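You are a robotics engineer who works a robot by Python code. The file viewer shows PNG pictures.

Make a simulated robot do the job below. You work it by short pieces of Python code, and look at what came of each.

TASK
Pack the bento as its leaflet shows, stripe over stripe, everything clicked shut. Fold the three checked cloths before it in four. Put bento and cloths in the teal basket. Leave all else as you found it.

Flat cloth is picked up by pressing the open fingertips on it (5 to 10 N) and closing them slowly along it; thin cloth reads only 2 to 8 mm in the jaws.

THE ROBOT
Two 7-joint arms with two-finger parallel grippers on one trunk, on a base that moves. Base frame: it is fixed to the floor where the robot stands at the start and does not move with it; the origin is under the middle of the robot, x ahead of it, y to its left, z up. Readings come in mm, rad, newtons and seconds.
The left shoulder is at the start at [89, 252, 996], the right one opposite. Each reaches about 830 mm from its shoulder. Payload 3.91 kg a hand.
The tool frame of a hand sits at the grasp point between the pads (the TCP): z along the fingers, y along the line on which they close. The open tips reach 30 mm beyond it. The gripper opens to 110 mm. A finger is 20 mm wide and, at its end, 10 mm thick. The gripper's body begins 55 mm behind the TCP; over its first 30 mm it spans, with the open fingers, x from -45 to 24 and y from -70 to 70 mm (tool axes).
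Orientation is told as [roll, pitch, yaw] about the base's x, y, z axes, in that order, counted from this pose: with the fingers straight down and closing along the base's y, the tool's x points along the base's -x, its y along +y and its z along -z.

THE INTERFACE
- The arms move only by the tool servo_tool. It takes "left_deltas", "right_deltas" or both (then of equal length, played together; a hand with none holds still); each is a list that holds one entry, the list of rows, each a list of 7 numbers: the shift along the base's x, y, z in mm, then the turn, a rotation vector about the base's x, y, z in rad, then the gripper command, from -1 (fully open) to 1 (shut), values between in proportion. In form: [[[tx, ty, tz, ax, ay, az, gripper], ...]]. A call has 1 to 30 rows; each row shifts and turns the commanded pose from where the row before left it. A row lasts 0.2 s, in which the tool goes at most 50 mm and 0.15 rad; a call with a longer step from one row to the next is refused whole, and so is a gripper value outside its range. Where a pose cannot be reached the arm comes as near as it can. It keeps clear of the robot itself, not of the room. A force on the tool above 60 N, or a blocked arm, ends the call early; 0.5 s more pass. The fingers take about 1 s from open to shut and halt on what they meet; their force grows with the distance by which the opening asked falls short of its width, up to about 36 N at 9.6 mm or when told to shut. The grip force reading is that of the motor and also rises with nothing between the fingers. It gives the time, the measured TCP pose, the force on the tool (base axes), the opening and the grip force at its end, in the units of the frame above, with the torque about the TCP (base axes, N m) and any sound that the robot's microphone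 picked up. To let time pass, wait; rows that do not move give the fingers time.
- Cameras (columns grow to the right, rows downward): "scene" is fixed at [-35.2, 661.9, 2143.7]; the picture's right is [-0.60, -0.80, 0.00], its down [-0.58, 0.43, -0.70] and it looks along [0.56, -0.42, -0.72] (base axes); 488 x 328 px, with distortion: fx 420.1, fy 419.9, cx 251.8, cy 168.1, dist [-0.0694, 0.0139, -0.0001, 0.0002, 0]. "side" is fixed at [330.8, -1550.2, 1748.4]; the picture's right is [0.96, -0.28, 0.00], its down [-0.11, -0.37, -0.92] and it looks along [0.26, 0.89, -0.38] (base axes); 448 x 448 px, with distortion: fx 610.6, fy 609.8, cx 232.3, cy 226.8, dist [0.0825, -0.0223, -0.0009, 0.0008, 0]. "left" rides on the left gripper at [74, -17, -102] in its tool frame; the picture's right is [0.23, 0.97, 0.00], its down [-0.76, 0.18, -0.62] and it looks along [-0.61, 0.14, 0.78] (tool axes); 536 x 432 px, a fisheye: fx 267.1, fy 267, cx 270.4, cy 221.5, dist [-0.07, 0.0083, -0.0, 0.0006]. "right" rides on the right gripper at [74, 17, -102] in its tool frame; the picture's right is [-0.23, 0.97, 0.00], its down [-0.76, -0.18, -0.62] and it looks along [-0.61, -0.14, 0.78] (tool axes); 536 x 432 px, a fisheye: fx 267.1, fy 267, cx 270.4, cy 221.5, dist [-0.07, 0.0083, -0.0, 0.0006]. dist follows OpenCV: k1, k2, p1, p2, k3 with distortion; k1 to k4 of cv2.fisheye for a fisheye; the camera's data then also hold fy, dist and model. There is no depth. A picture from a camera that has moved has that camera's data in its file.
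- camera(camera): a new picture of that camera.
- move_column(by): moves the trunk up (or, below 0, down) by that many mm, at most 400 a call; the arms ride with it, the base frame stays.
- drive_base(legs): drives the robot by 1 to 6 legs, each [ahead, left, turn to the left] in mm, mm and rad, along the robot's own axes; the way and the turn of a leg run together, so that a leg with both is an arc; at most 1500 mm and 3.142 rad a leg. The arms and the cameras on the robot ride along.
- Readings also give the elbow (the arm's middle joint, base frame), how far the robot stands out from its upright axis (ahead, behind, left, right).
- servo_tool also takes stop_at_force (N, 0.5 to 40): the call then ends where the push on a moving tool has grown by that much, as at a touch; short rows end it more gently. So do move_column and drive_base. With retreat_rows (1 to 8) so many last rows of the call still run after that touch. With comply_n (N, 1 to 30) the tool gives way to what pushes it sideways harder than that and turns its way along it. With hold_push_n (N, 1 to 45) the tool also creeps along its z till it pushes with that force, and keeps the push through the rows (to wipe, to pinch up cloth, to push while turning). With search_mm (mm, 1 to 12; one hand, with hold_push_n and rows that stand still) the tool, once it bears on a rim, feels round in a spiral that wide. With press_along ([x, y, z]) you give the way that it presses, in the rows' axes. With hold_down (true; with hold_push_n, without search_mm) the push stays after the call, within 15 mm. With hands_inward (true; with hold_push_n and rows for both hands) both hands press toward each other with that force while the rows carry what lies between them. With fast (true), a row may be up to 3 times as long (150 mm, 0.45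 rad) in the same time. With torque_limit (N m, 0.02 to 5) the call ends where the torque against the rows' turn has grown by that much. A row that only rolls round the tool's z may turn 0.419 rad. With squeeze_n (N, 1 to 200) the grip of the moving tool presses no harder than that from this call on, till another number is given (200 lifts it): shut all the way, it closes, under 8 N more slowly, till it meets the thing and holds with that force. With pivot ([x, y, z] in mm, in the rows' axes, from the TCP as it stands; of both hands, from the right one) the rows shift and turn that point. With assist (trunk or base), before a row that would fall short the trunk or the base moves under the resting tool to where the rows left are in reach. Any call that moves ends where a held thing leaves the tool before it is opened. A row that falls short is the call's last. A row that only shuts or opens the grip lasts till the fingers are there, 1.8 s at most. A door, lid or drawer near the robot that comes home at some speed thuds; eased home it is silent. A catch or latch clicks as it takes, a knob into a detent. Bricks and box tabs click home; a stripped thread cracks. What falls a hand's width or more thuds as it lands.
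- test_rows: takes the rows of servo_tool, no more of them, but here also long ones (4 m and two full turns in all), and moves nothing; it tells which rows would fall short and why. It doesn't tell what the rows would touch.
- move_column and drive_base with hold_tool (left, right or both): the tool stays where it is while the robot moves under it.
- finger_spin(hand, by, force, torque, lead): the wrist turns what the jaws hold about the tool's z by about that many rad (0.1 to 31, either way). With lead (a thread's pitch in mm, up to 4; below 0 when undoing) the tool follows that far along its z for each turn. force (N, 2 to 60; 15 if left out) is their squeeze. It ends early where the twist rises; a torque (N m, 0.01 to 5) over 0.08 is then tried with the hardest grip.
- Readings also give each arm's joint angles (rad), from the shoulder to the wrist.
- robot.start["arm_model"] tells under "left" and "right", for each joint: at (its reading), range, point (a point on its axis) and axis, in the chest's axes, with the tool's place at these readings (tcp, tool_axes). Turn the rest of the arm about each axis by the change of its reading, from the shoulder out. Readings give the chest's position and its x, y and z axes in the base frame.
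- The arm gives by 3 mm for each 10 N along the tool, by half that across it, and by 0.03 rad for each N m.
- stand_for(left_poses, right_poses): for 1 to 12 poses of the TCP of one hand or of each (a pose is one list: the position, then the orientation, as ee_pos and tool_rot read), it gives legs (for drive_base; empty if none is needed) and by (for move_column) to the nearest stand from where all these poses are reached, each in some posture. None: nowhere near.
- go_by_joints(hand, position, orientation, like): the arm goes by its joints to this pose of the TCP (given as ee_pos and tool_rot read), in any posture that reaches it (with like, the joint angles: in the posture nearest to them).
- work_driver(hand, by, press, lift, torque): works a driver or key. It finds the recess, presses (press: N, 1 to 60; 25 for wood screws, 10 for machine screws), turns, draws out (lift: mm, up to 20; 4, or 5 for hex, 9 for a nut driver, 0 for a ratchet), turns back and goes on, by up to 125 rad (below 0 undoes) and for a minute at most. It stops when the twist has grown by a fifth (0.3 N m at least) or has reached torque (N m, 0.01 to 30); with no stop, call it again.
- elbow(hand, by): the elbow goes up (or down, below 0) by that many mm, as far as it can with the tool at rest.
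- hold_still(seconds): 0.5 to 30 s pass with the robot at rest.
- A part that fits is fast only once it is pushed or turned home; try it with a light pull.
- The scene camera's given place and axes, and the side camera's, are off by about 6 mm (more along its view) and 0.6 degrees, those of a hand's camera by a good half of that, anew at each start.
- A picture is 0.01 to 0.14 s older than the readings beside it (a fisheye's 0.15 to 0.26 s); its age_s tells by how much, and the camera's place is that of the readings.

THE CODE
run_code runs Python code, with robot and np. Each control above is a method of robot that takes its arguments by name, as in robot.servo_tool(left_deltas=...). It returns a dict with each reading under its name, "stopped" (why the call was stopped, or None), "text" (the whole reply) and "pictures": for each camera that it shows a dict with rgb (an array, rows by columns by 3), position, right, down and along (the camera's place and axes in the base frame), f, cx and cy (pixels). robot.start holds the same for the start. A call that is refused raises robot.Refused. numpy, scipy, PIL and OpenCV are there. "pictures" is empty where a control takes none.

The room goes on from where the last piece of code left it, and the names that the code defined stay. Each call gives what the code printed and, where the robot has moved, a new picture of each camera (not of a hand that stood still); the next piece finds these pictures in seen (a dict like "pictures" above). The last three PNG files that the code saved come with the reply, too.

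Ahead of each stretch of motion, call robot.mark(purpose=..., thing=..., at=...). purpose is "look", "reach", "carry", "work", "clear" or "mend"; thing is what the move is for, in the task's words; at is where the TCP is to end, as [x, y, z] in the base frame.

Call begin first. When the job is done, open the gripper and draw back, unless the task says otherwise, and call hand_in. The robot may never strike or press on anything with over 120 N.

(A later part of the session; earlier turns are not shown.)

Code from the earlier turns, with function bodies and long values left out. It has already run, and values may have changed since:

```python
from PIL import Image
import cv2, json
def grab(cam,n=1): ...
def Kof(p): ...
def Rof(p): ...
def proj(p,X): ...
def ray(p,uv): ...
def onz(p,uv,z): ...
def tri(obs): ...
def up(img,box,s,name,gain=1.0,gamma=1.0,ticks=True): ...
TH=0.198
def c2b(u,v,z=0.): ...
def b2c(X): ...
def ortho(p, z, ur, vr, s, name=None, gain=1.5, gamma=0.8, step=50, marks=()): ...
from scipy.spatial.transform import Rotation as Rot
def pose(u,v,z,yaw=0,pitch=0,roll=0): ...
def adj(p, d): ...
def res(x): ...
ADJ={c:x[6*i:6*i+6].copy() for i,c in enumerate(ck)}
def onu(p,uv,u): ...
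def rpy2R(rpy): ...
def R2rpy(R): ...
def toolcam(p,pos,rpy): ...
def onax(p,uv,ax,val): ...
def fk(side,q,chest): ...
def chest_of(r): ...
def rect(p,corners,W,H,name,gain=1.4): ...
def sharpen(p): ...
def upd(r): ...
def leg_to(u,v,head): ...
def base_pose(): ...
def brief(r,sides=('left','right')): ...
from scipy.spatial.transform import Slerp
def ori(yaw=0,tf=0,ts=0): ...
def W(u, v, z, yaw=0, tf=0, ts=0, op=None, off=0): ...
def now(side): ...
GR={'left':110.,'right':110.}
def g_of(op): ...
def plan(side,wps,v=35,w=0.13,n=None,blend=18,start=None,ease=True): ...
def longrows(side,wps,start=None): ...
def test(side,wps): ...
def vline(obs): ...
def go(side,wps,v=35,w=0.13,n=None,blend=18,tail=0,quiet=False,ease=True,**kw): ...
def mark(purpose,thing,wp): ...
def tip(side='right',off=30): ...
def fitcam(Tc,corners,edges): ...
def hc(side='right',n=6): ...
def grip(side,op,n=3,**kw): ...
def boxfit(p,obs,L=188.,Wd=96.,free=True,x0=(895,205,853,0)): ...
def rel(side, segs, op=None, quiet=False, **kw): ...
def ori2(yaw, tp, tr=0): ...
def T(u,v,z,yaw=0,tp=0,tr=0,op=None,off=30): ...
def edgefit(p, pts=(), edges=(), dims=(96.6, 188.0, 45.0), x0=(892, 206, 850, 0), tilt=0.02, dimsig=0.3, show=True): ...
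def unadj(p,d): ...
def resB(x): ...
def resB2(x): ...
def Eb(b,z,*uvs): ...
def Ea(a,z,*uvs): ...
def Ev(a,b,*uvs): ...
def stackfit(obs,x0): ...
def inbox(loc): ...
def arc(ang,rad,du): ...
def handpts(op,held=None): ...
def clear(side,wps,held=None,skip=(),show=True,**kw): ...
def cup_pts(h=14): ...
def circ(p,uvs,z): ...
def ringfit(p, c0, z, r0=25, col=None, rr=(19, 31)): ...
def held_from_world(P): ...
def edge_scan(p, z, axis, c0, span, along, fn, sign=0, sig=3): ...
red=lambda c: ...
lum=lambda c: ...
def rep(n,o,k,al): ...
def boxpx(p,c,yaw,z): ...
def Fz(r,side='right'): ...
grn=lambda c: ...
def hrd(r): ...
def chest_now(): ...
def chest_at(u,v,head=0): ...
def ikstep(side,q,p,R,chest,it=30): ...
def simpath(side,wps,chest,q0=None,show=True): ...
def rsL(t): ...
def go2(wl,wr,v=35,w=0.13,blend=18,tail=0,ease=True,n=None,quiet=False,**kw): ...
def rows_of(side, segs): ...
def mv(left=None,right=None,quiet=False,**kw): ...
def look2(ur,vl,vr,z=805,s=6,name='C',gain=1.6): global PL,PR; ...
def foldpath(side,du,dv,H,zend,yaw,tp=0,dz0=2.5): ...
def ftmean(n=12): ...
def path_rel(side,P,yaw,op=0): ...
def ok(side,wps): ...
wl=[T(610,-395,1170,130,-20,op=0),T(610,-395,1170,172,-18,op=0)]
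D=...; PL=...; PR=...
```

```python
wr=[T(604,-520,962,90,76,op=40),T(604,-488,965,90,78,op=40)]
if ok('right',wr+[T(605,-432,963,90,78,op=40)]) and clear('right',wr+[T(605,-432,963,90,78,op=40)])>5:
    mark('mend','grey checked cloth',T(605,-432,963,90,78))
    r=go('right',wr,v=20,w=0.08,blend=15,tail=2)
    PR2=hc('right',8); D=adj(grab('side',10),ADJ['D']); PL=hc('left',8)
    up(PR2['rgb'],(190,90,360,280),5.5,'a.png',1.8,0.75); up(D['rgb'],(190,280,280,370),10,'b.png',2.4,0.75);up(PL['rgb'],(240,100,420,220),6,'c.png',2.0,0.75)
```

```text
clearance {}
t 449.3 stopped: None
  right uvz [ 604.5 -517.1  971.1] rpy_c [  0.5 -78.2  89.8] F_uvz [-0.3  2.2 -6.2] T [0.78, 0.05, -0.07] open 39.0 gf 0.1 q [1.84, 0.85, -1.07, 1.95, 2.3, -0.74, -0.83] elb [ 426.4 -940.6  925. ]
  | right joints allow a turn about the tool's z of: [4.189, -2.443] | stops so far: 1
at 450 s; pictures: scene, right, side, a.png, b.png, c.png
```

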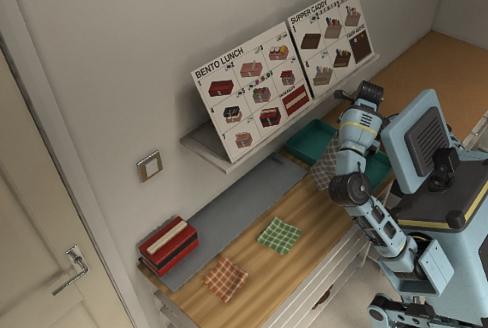

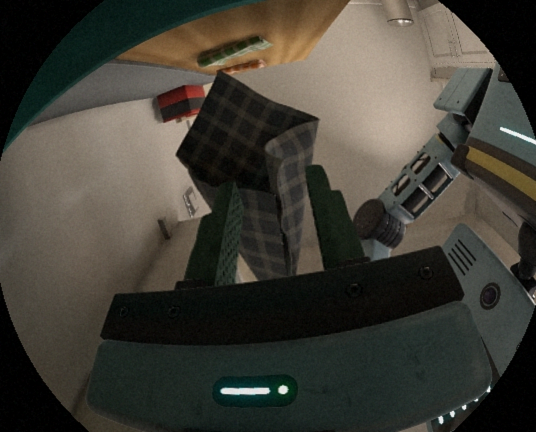

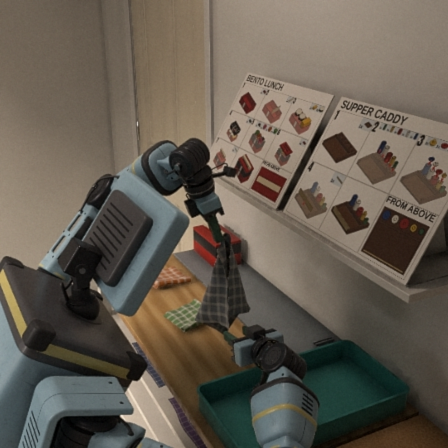

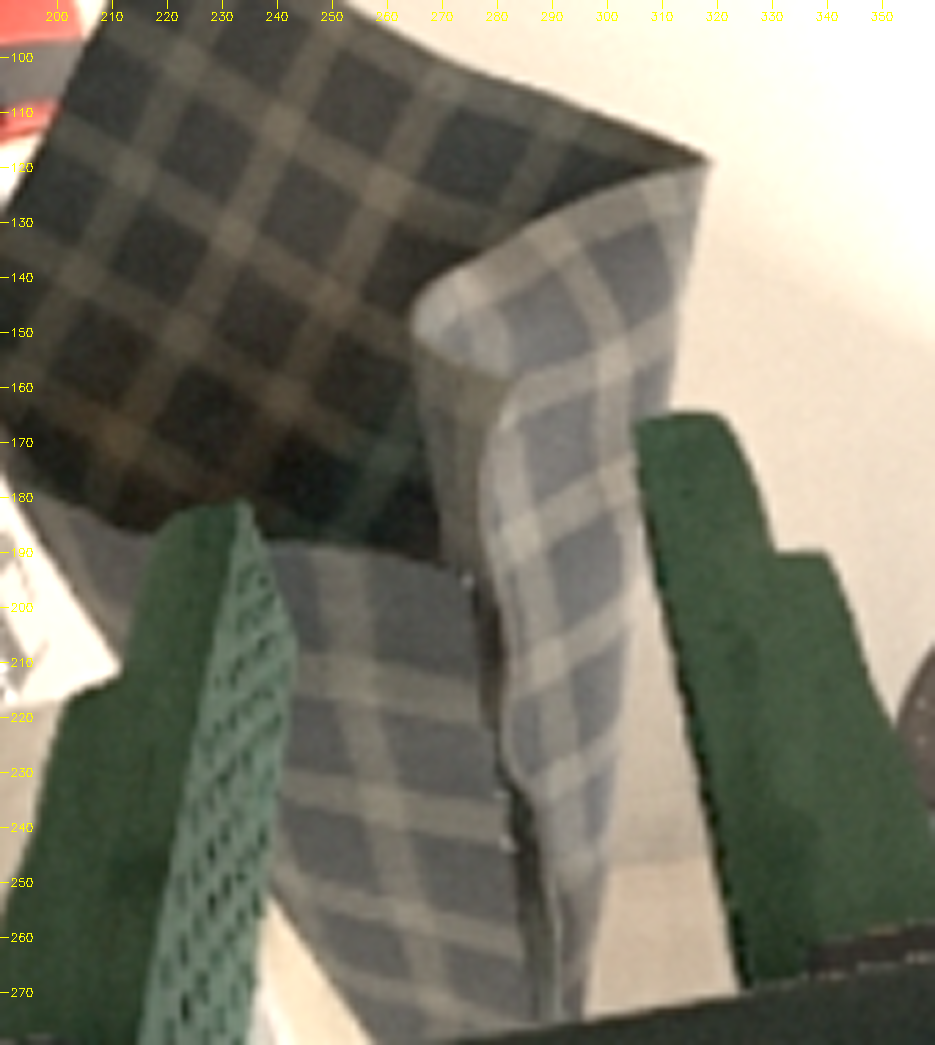

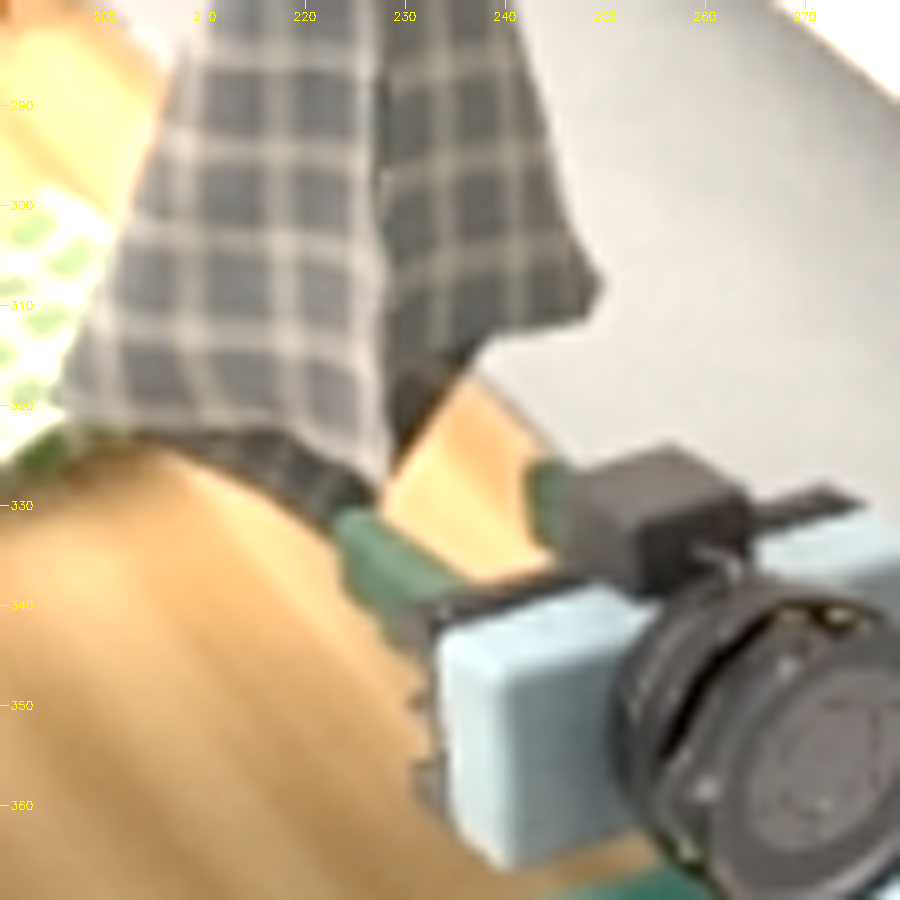

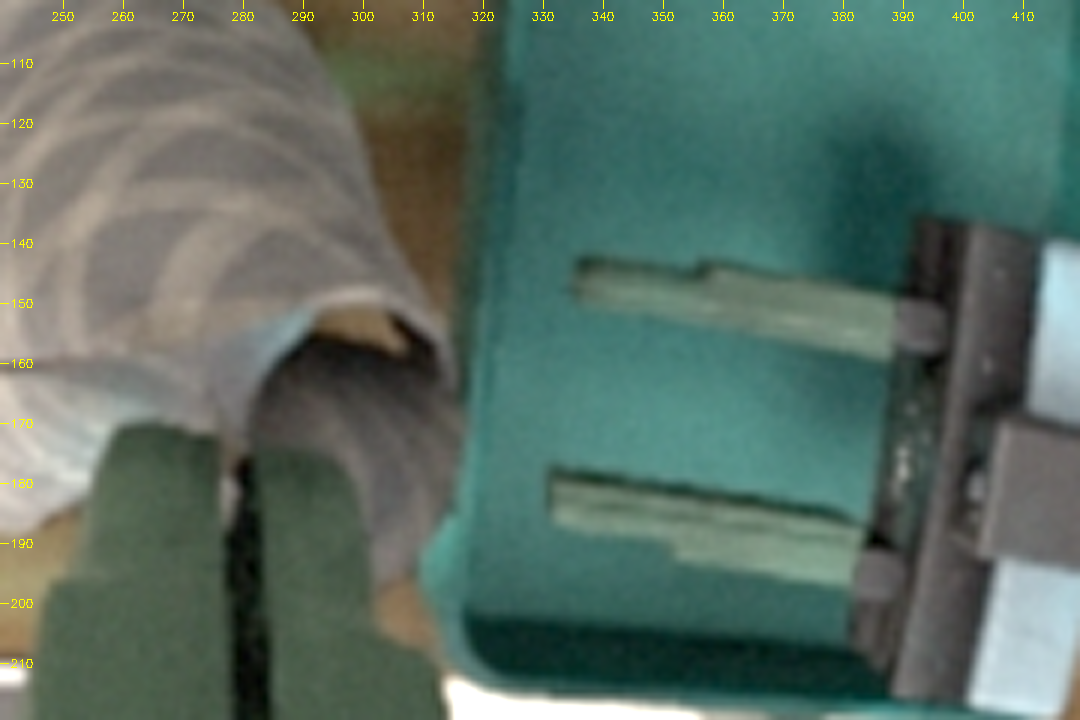

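```python
for nm,o in [('Bp',[(PR,(299.5,189.5)),(PR2,(283,159))]),('Bp3',[(PR,(299.5,189.5)),(PR2,(283,159)),(D,(228,328.5))]),('Bp2',[(PR2,(283,159)),(D,(228,328.5))]),('bend',[(PR,(288,184)),(PR2,(265,148))]),('Aflap',[(PR,(284,214)),(PR2,(262,190))])]:
    X,e=tri(o); print(nm,b2c(X),e)
p,R=now('right')
for s in (-1,1):
    X=p+R@np.array([0,s*24.5,30]); print(b2c(X),proj(D,X).round(1),proj(PL,X).round(1))
```

```text
Bp [ 596.6 -474.7  953. ] [array([1.2, 0.2]), array([-2. , -0.2])]
Bp3 [ 599.9 -456.9  958. ] [array([-1.3,  3.2]), array([-5.1,  1.4]), array([-2.1,  1.6])]
Bp2 [ 600.5 -457.8  959.8] [array([-5.5,  4.5]), array([-1.7,  1.1])]
bend [ 607.9 -449.8  948.5] [array([0.8, 0.3]), array([-1.3, -0.5])]
Aflap [ 618.3 -444.7  980.3] [array([1.2, 0.3]), array([-1.7, -0.4])]
[ 628.8 -487.6  964.9] [[242.6 330.7]] [[331.1 145.4]]
[ 579.8 -487.9  965. ] [[224.3 335.9]] [[327.4 180.2]]
at 450 s; pictures: none, as the robot has not moved
```

```python
wr=[T(604,-442,962,90,78,op=36)]
r=go('right',wr,v=16,w=0.08)
r=mv(right=[(0,0,0,5,0),(0,0,0,3,0)])
PR2=hc('right',8); D=adj(grab('side',10),ADJ['D'])
up(PR2['rgb'],(190,70,360,260),5.5,'a.png',1.8,0.75); up(D['rgb'],(180,270,270,360),10,'b.png',2.4,0.75)
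```

```text
t 451.5 stopped: None
  right uvz [ 603.  -470.9  968. ] rpy_c [  0.2 -78.1  89.6] F_uvz [-0.3  2.4 -6.1] T [0.78, 0.07, -0.06] open 35.9 gf 0.0 q [1.9, 0.75, -1.16, 1.95, 2.2, -0.64, -0.74] elb [ 450.9 -914.4  930.3]
  | right joints allow a turn about the tool's z of: [4.189, -2.443] | stops so far: 1
t 453.6 None []
   right tip [ 603.4 -441.5  961.7] F [-0.4  2.1 -6. ] T [0.77, 0.06, -0.08] open 1.8 gf 21.2
at 454 s; pictures: scene, right, side, a.png, b.png
```

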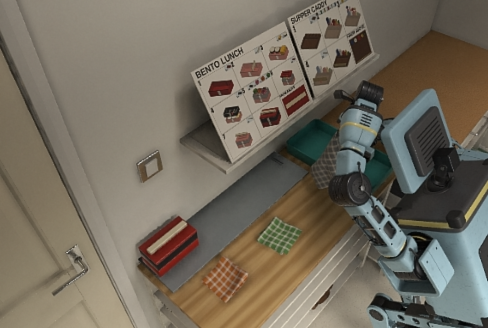

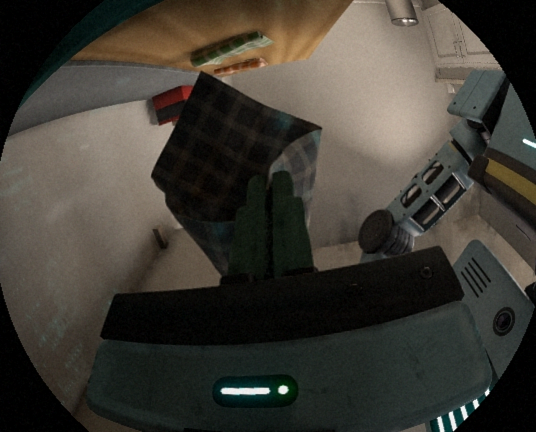

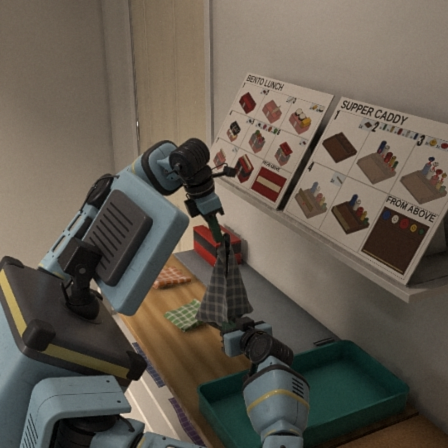

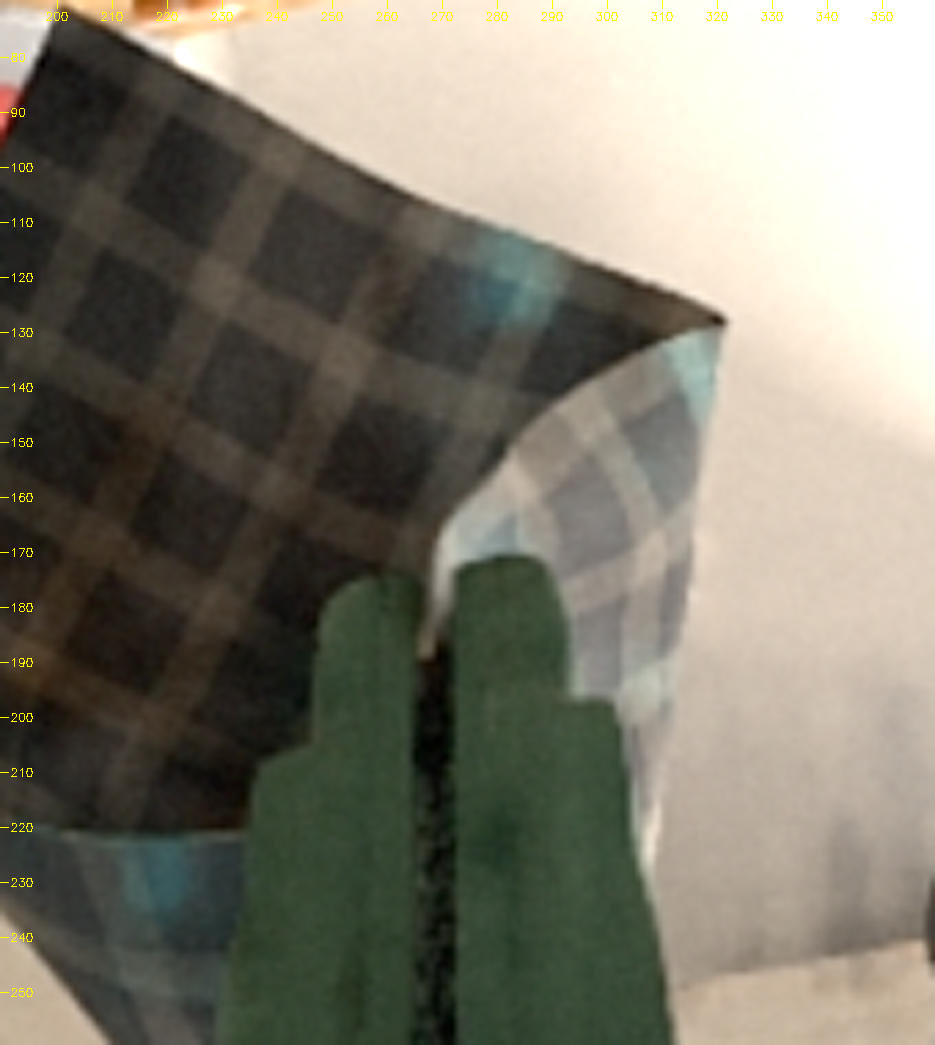

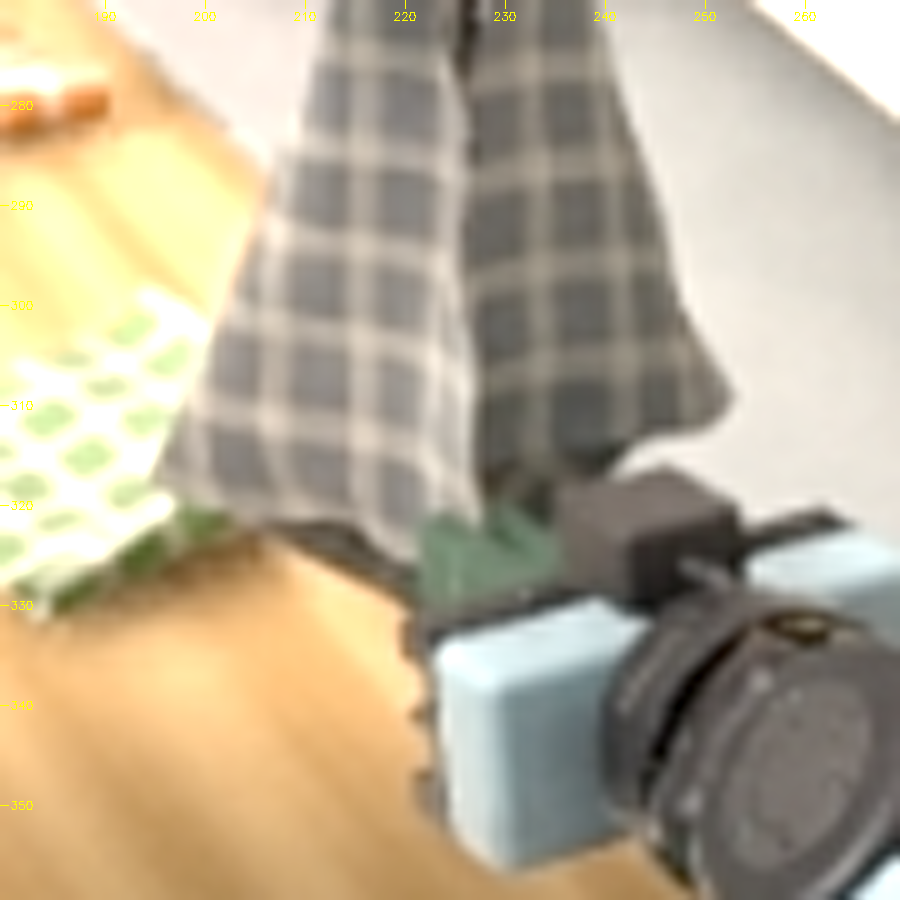

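```python
def arcpair(a,dist,mid):  # a = angle of the line right->left above the horizontal
    d=np.array([0,np.cos(np.radians(a)),np.sin(np.radians(a))])*dist/2
    return np.array(mid)+d,np.array(mid)-d
WL=[];WR=[]
for a,dist,mid,lt,rt in [(55,205,(600,-395,1072),-12,55),(28,205,(585,-365,1080),-5,28),(0,210,(560,-342,1085),0,0)]:
    l,r_=arcpair(a,dist,mid); WL.append(T(l[0],l[1],l[2]+4,180,lt,op=0)); WR.append(T(*r_,90,rt,op=0))
LAY=[(515,1052),(585,1020),(655,960),(678,920),(640,903),(598,878),(572,842),(560,810)]
L2=[T(u,-235,z+5,180,op=0) for u,z in LAY]; R2=[T(u,-450,z,90,op=0) for u,z in LAY]
print(test('left',WL+L2)); print(test('right',WR+R2))
print(robot.test_rows(left_deltas=[longrows('left',WL+L2)],right_deltas=[longrows('right',WR+R2)])['text'])
```

```text
every row is in reach
right hand would fall short: row 3, 4, 5, 6, 7, 8, 9, 10, 11 (row 3: the arm would meet the other arm; short by 24.0 mm and 0.175 rad; another posture of the arm reaches the last pose; with assist the robot looks for a place from which the rows are in reach)
every row is in reach
at 454 s; pictures: scene, side
```

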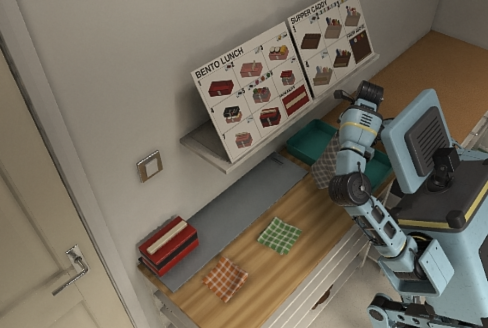

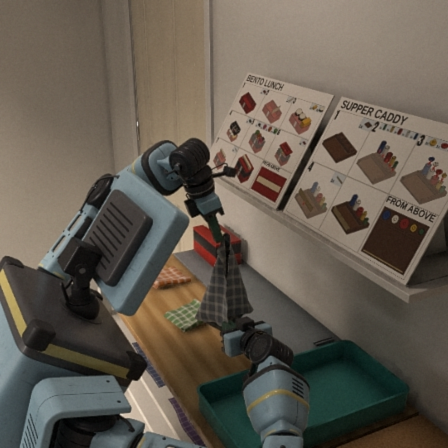

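```python
from scipy.interpolate import PchipInterpolator
def sync(wl,wr,v=22,w=0.1,tail=0,dry=False,**kw):
    W={'left':[now('left')+(None,)]+wl,'right':[now('right')+(None,)]+wr}
    ts=[0.]
    for i in range(1,len(wl)+1):
        d=max(max(np.linalg.norm(W[s][i][0]-W[s][i-1][0])/v,Rot.from_matrix(W[s][i][1]@W[s][i-1][1].T).magnitude()/w) for s in W)
        ts.append(ts[-1]+max(d,0.3))
    n=int(np.ceil(ts[-1]))+1
    sp=np.ones(n); sp[0]=sp[-1]=0.5; tt=np.r_[0,np.cumsum(sp)]/sp.sum()*ts[-1]; tt[-1]=ts[-1]
    rows={};PP={}
    for s in W:
        P=PchipInterpolator(ts,np.array([a[0] for a in W[s]]))(tt); Rs=Slerp(ts,Rot.from_matrix([a[1] for a in W[s]]))(tt)
        ops=[GR[s]]
        for a in W[s][1:]: ops.append(ops[-1] if a[2] is None else a[2])
        g=np.interp(tt,ts,ops)
        rows[s]=[[*map(float,P[i+1]-P[i]),*map(float,(Rs[i+1]*Rs[i].inv()).as_rotvec()),float(1-g[i+1]/55)] for i in range(n)]
        rows[s]+=[[0.]*6+[rows[s][-1][6]]]*tail
        PP[s]=P+Rs.as_matrix()[:,:,2]*30
        if not dry: GR[s]=ops[-1]
    d=np.linalg.norm(PP['left']-PP['right'],axis=1); print('rows',n,'tip distance',d.min().round(),d.max().round())
    if dry:
        if n+tail<=30: print(robot.test_rows(left_deltas=[rows['left']],right_deltas=[rows['right']])['text'])
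        return
    N=len(rows['left']); nch=int(np.ceil(N/30)); sz=int(np.ceil(N/nch))
    for i in range(0,N,sz):
        r=upd(robot.servo_tool(left_deltas=[rows['left'][i:i+sz]],right_deltas=[rows['right'][i:i+sz]],**kw))
        if r['stopped']: break
    brief(r); print('  tips',tip('left'),tip('right')); return r
print(GR); sync(WL,WR,dry=True)
mark('mend','grey checked cloth',WR[-1])
r=sync(WL,WR,v=22,w=0.1,tail=5)
PL=hc('left',6); PR=hc('right',6); D=adj(grab('side',8),ADJ['D']); S=adj(grab('scene',8),ADJ['S'])
up(D['rgb'],(140,220,280,380),6,'b.png',1.8,0.75); up(S['rgb'],(280,130,400,260),8,'c.png',1.5,0.8)
```

```text
{'left': 0, 'right': 0}
rows 15 tip distance 207.0 213.0
every row is in reach
rows 15 tip distance 207.0 213.0
t 457.8 stopped: None
  left uvz [ 559.9 -237.1 1118.8] rpy_c [   0.2    0.1 -180. ] F_uvz [-0.3 -0.1 -0.5] T [-0.07, -0.06, 0.0] open 1.8 gf 14.5 q [2.86, 0.71, -1.5, 1.64, -0.99, 2.0, 1.08] elb [ 408.1   -9.5 1165.1]
  right uvz [ 560.4 -447.  1115.4] rpy_c [ 0.1  0.1 90.1] F_uvz [ 1.8  1.3 -5.2] T [-0.07, 0.28, 0.0] open 1.8 gf 21.2 q [2.85, 0.12, -1.49, 1.31, 2.18, -1.87, -0.27] elb [ 460.6 -718.7 1200.1]
  | left joints allow a turn about the tool's z of: [4.014, -1.92] | right joints allow a turn about the tool's z of: [3.316, -2.793] | stops so far: 1
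  tips [ 560.  -237.2 1088.8] [ 560.4 -447.  1085.4]
at 459 s; pictures: scene, right, left, side, b.png, c.png
```

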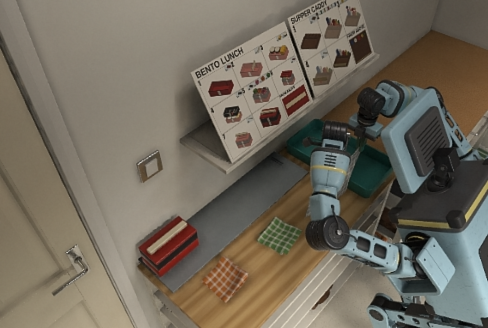

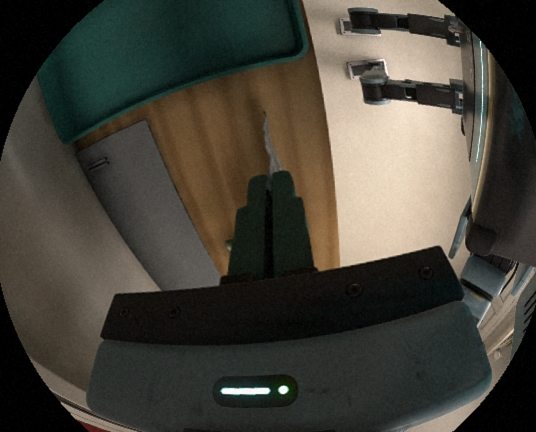

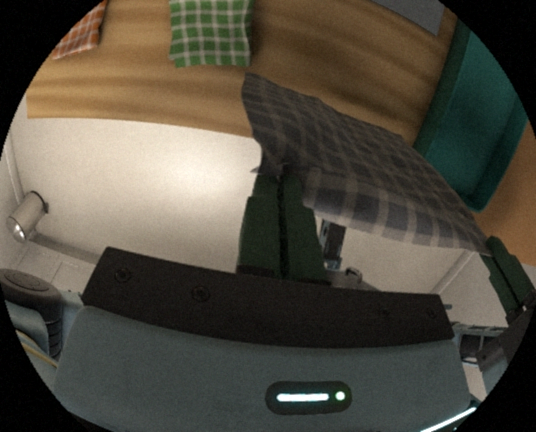

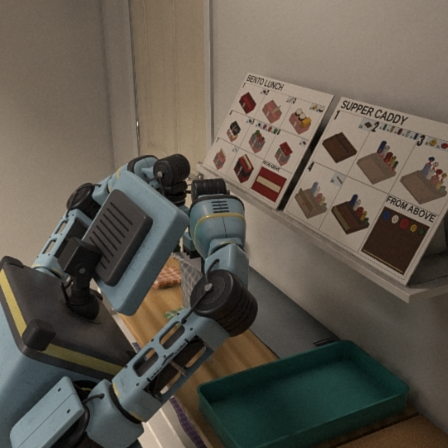

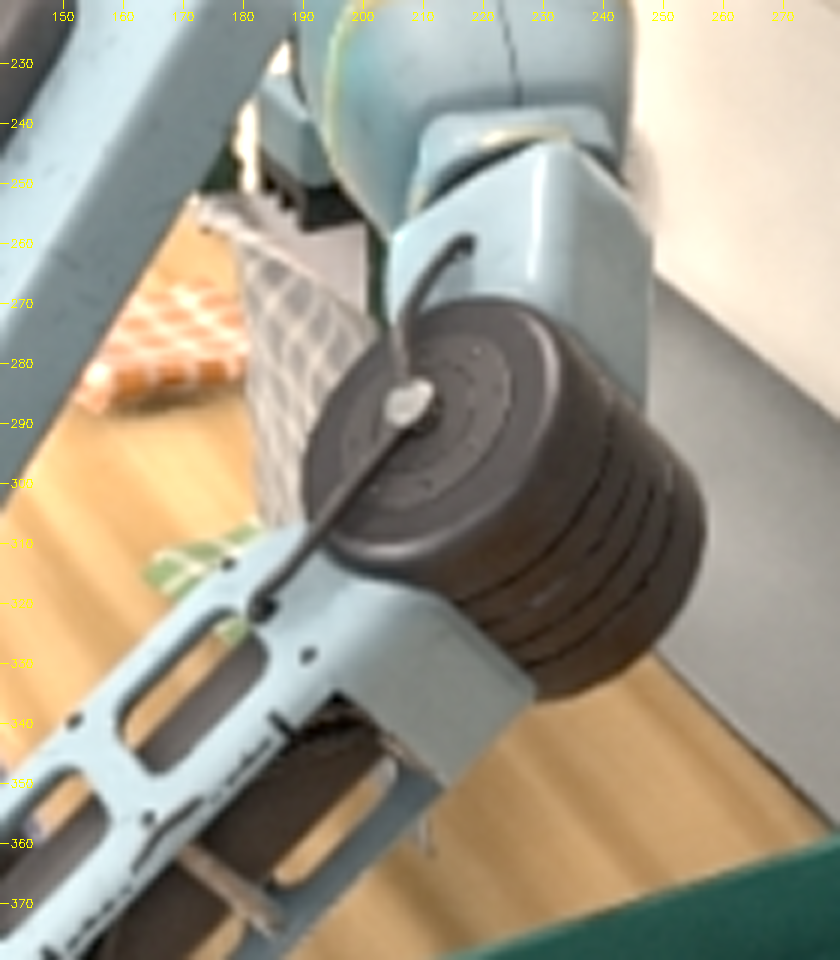

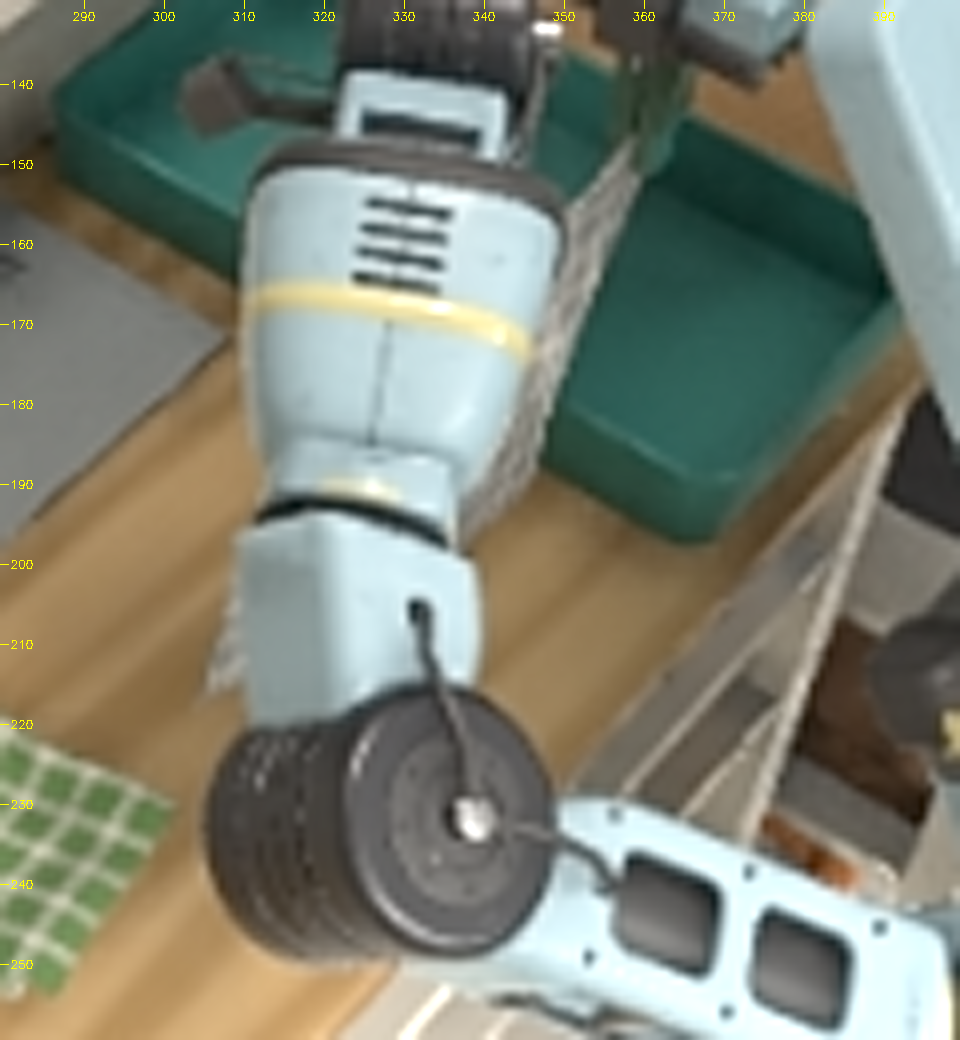

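```python
def orthoU(p,u,vr,zr,s,name=None,gain=1.8,gamma=0.8,step=20):
    zs=np.arange(zr[1],zr[0],-1/s); vs=np.arange(vr[1],vr[0],-1/s); V,Z=np.meshgrid(vs,zs); U=np.full_like(V,u)
    X=np.stack([U*np.cos(TH)-V*np.sin(TH),U*np.sin(TH)+V*np.cos(TH),Z],-1).reshape(-1,3)
    uv=proj(p,X).reshape(V.shape+(2,)).astype(np.float32)
    a=cv2.remap(np.asarray(p['rgb'],np.float32),uv[...,0],uv[...,1],cv2.INTER_CUBIC); a=(np.clip(a*gain/255,0,1)**gamma*255).astype(np.uint8).copy()
    for z in np.arange(np.ceil(zr[0]/step)*step,zr[1],step): cv2.putText(a,str(int(z)),(2,int((zr[1]-z)*s)),0,0.4,(255,255,0),1)
    for v in np.arange(np.ceil(vr[0]/step)*step,vr[1],step): cv2.putText(a,str(int(v)),(int((vr[1]-v)*s),12),0,0.4,(255,255,0),1)
    if name: Image.fromarray(a).save(name)
    return a
PL=hc('left',10)
orthoU(PL,560,(-490,-180),(810,1130),3,'a.png')
up(PL['rgb'],(220,55,400,240),6,'b.png',2.0,0.75)
for nm,o in [('BL',[(PL,(247,72)),(S,(305,217))]),('BR',[(PR,(265,111)),(D,(211.5,362))])]:
    X,e=tri(o); print(nm,b2c(X),e,proj(PL,X).round())
```

```text
BL [ 598.6 -198.1  894.5] [array([0., 0.]), array([-0., -0.])] [[247.  72.]]
BR [ 570.5 -435.5  863.2] [array([-0.1, -0. ]), array([-0.1, -0. ])] [[400. 135.]]
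at 459 s; pictures: a.png, b.png
```

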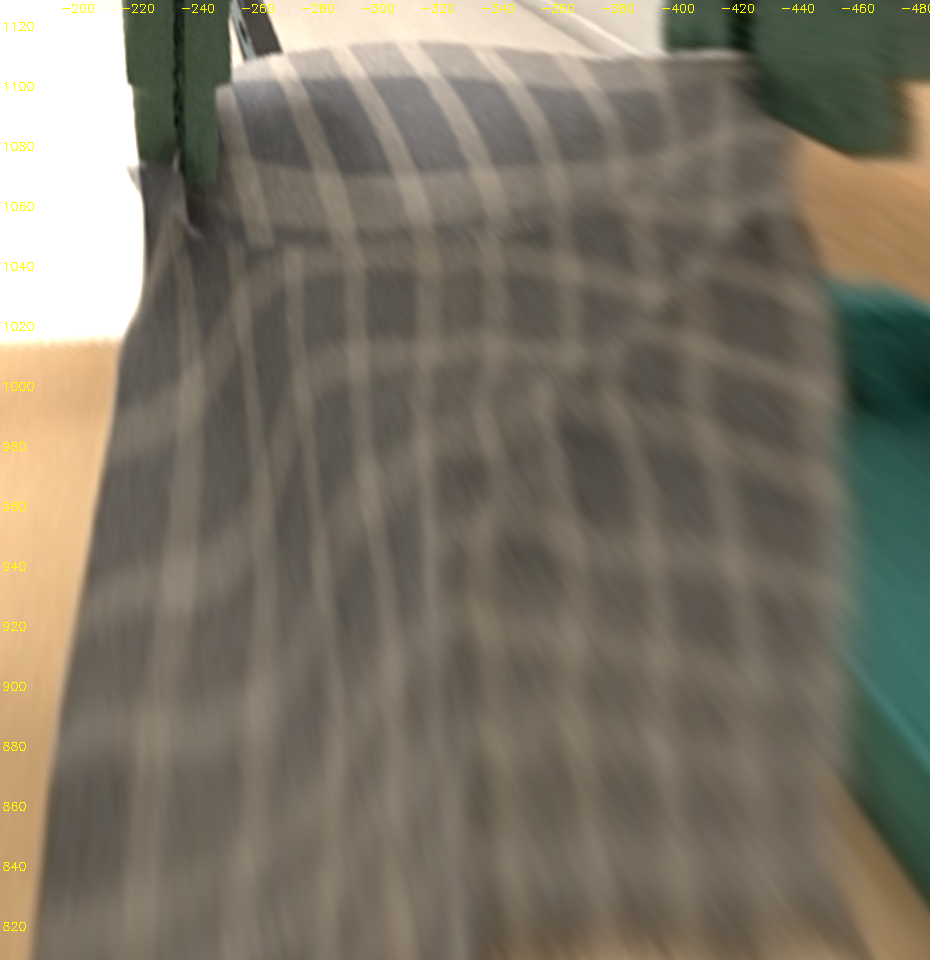

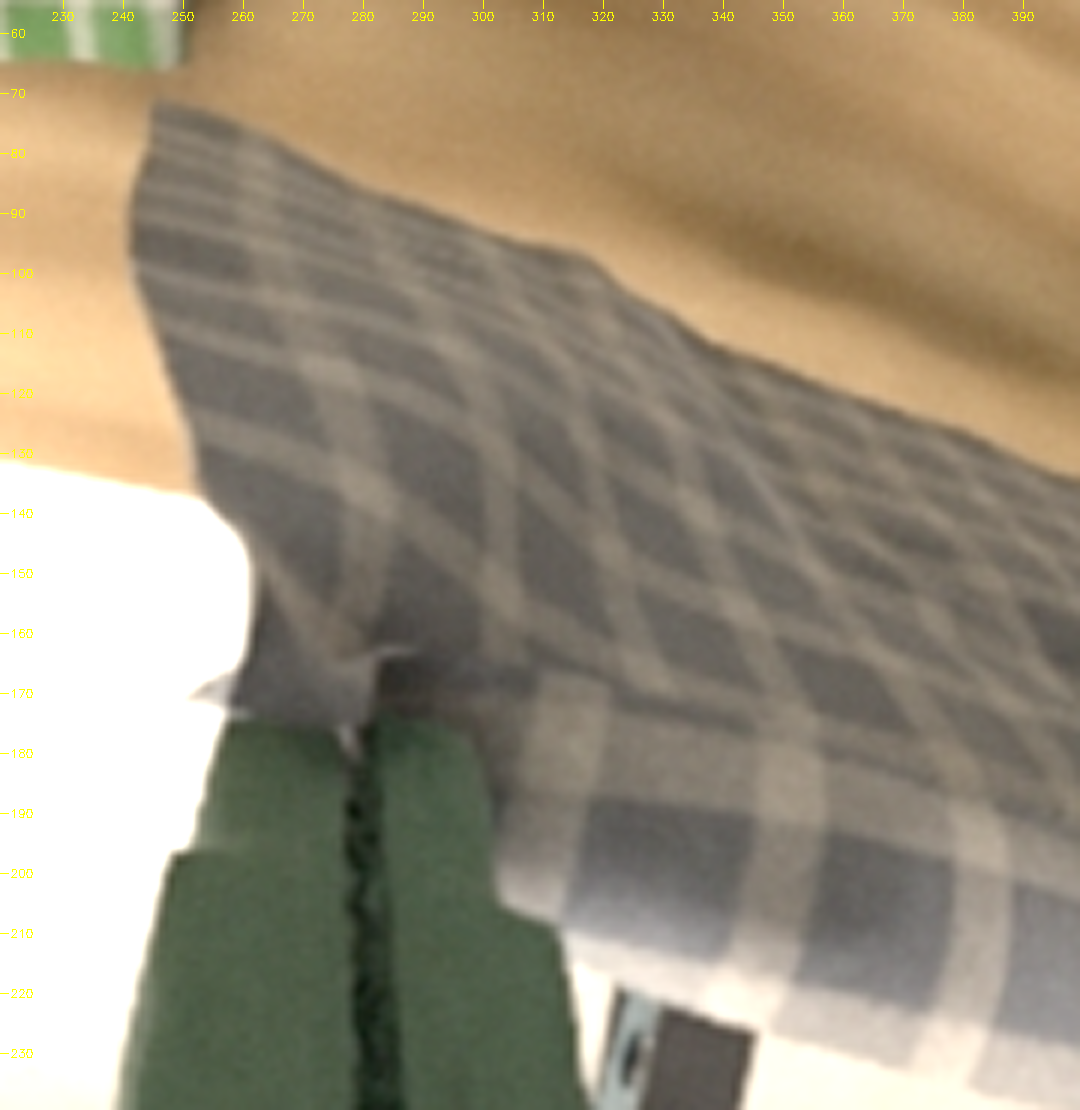

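```python
LAY=[(505,1042),(570,1012),(640,952),(668,915)]
L2=[T(u-28,-236,z-21,180,op=0) for u,z in LAY]; R2=[T(u,-450,z,90,op=0) for u,z in LAY]
t=robot.test_rows(left_deltas=[longrows('left',L2)],right_deltas=[longrows('right',R2)])['text']; print(t)
if 'every row' in t and clear('left',L2)>5 and clear('right',R2)>5:
    mark('work','grey checked cloth',R2[-1])
    r=sync(L2,R2,v=17,w=0.1,tail=3)
    PL=hc('left',6); PR=hc('right',6); D=adj(grab('side',8),ADJ['D']); S=adj(grab('scene',8),ADJ['S'])
    a=ortho(PL,805,(500,740),(-330,-170),4,None,1.7,0.8,step=20); b=ortho(PR,801,(500,740),(-500,-330),4,None,1.7,0.8,step=20)
    Image.fromarray(np.hstack([a,b])).save('a.png')
    up(D['rgb'],(150,290,280,390),8,'b.png',1.8,0.75); up(S['rgb'],(270,150,370,250),10,'c.png',1.5,0.8)
```

```text
every row is in reach
clearance {}
clearance {}
rows 20 tip distance 210.0 217.0
t 463.6 stopped: None
  left uvz [ 639.5 -237.7  925. ] rpy_c [   0.4    0.1 -179.9] F_uvz [ 0.2 -4.   0.6] T [-0.14, -0.05, -0.02] open 1.8 gf 14.7 q [2.5, 0.75, -1.63, 1.73, -1.32, 1.68, 0.99] elb [ 447.4    2.2 1073. ]
  right uvz [ 667.7 -448.5  944.6] rpy_c [ 0.2 -0.1 90.4] F_uvz [ 1.2  5.  -5.6] T [0.01, 0.29, 0.02] open 1.8 gf 21.9 q [2.52, 0.11, -1.62, 1.24, 1.88, -1.66, -0.44] elb [ 513.6 -714.1 1098.9]
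  | left joints allow a turn about the tool's z of: [4.014, -2.094] | right joints allow a turn about the tool's z of: [3.665, -2.618] | stops so far: 1
  tips [ 639.6 -238.   895. ] [ 667.6 -448.5  914.6]
at 464 s; pictures: scene, right, left, side, a.png, b.png, c.png
```

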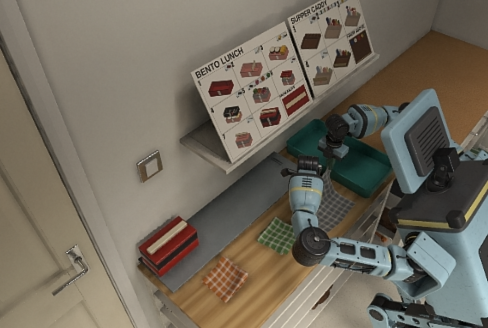

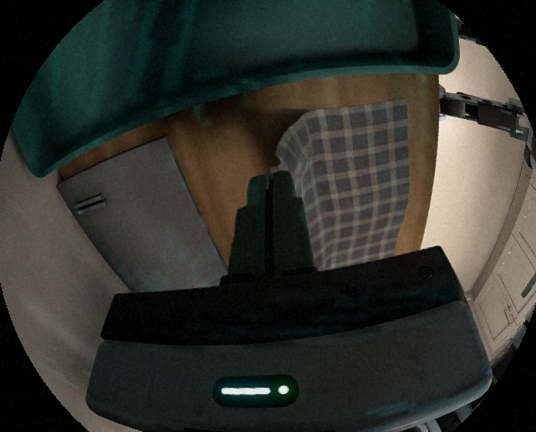

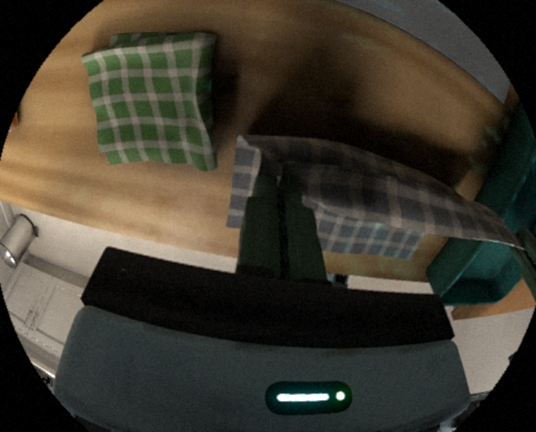

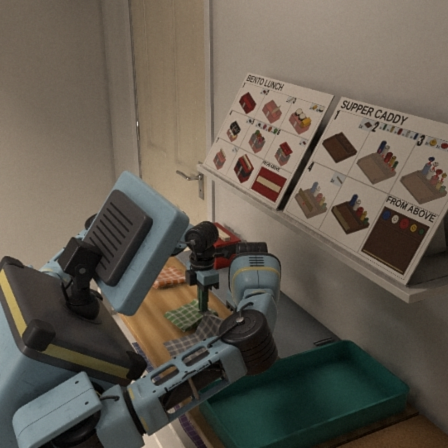

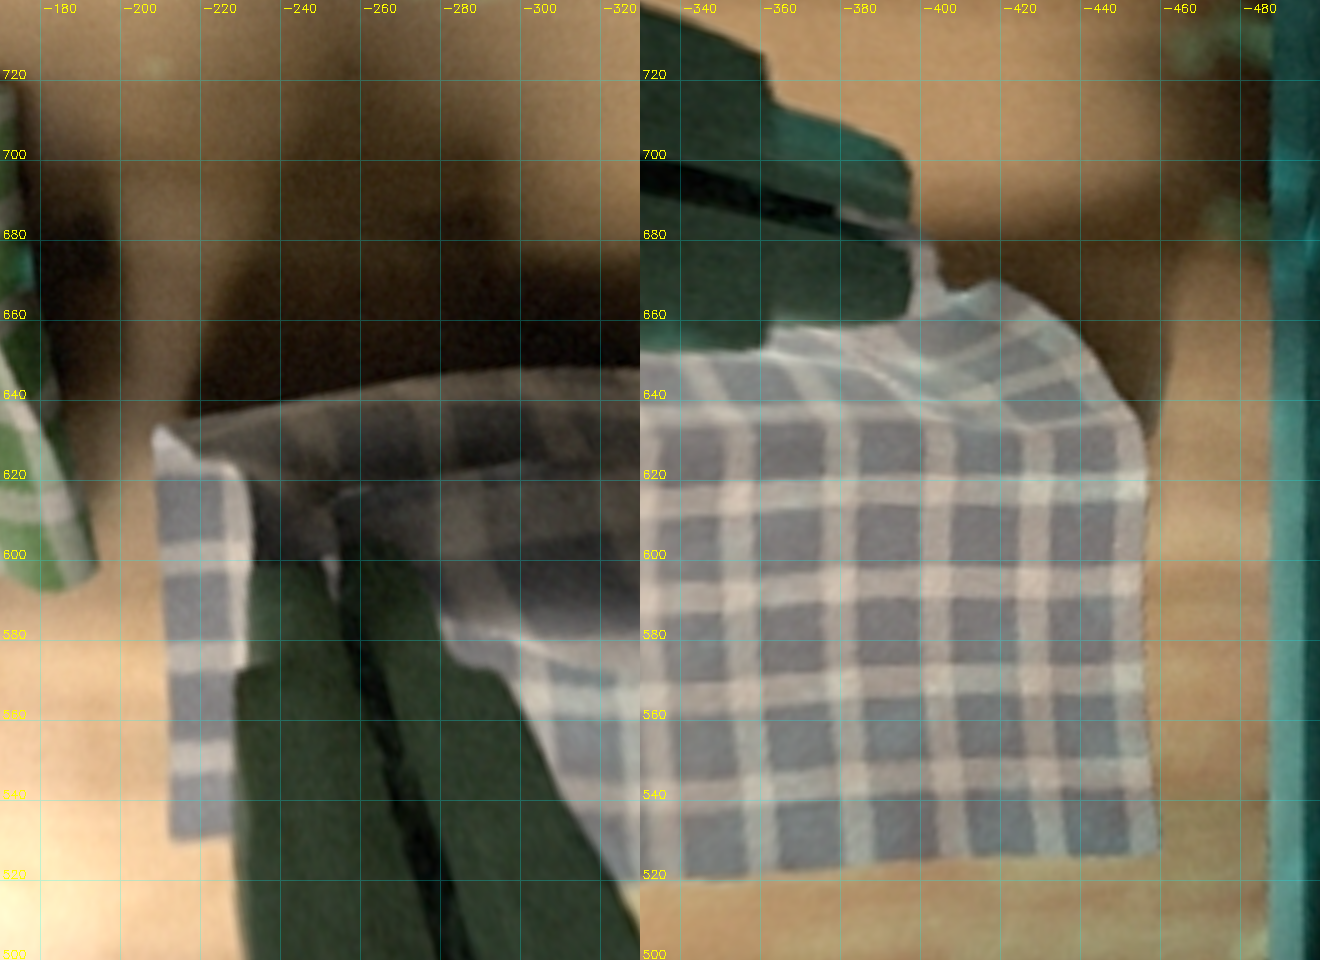

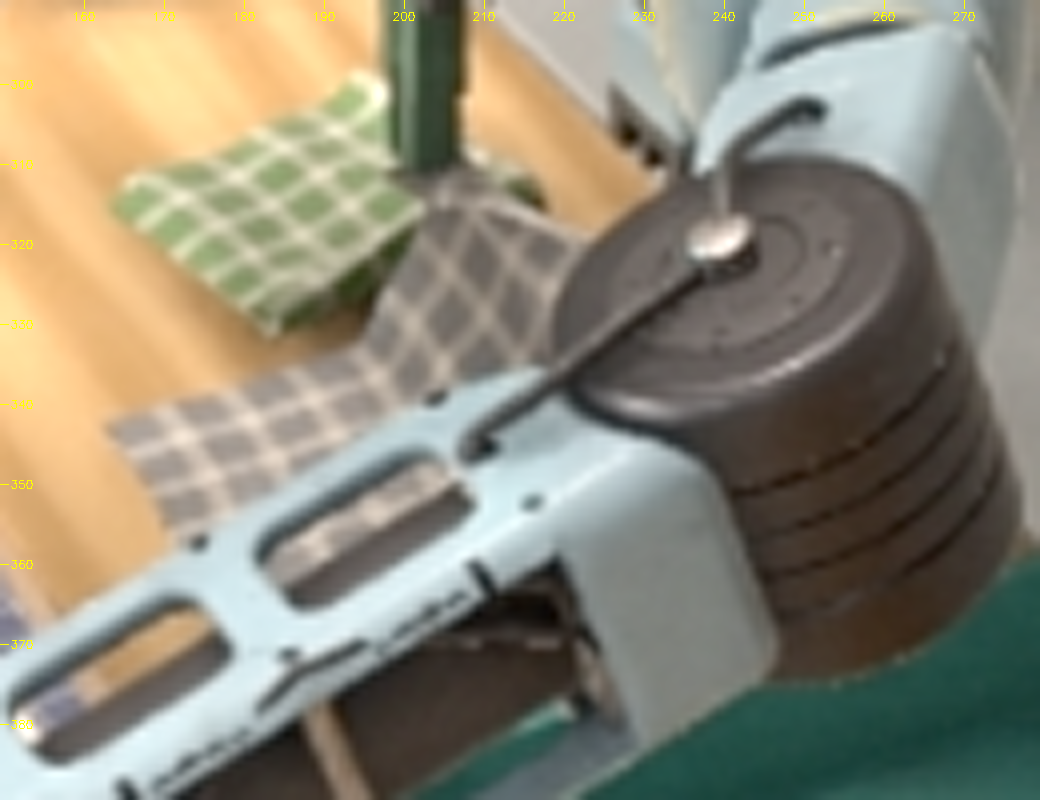

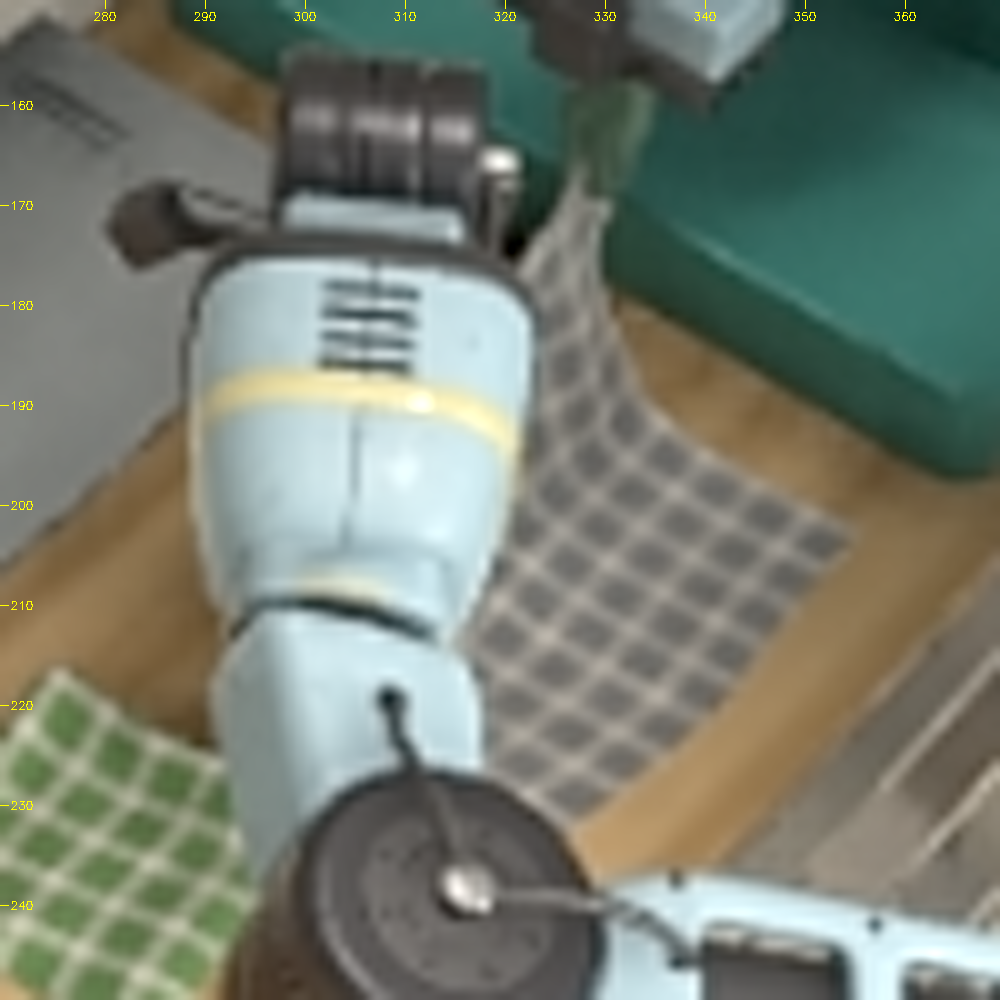

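```python
R2=[T(u,-449,z,90,op=0) for u,z in [(640,905),(598,882),(562,848),(545,818),(540,808)]]
L2=[T(u,-238,z,180,op=0) for u,z in [(618,893),(585,877),(556,848),(544,822),(541,813)]]
t=robot.test_rows(left_deltas=[longrows('left',L2)],right_deltas=[longrows('right',R2)])['text']; print(t)
if 'every row' in t:
    mark('work','grey checked cloth',R2[-1])
    r=sync(L2,R2,v=16,w=0.1,tail=2)
    PL=hc('left',6); PR=hc('right',6)
    a=ortho(PL,808,(500,690),(-330,-170),4.5,None,1.9,0.75,step=20); b=ortho(PR,803,(500,690),(-490,-330),4.5,None,1.9,0.75,step=20)
    Image.fromarray(np.hstack([a,b])).save('a.png')
    D=adj(grab('side',8),ADJ['D']); S=adj(grab('scene',8),ADJ['S'])
    up(D['rgb'],(150,290,280,390),8,'b.png',1.8,0.75); up(S['rgb'],(270,150,370,250),10,'c.png',1.5,0.8)
```

```text
every row is in reach
rows 12 tip distance 211.0 213.0
t 466.5 stopped: None
  left uvz [ 540.9 -237.1  843.5] rpy_c [ -0.1   0.  180. ] F_uvz [-0.  -2.2  2.4] T [-0.12, -0.07, -0.02] open 1.8 gf 14.4 q [2.42, 0.92, -1.7, 2.18, -1.44, 1.53, 1.24] elb [ 415.    44.1 1041.9]
  right uvz [ 540.  -450.   838.8] rpy_c [-0.3 -0.1 89.4] F_uvz [ 2.   3.7 -4.9] T [0.03, 0.3, 0.01] open 1.8 gf 21.3 q [2.42, 0.24, -1.71, 1.87, 1.75, -1.42, 0.04] elb [ 519.4 -756.  1067.9]
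  | left joints allow a turn about the tool's z of: [4.189, -1.745] | right joints allow a turn about the tool's z of: [3.142, -2.967] | stops so far: 1
  tips [ 540.9 -237.1  813.5] [ 540.2 -450.   808.8]
at 467 s; pictures: scene, right, left, side, a.png, b.png, c.png
```

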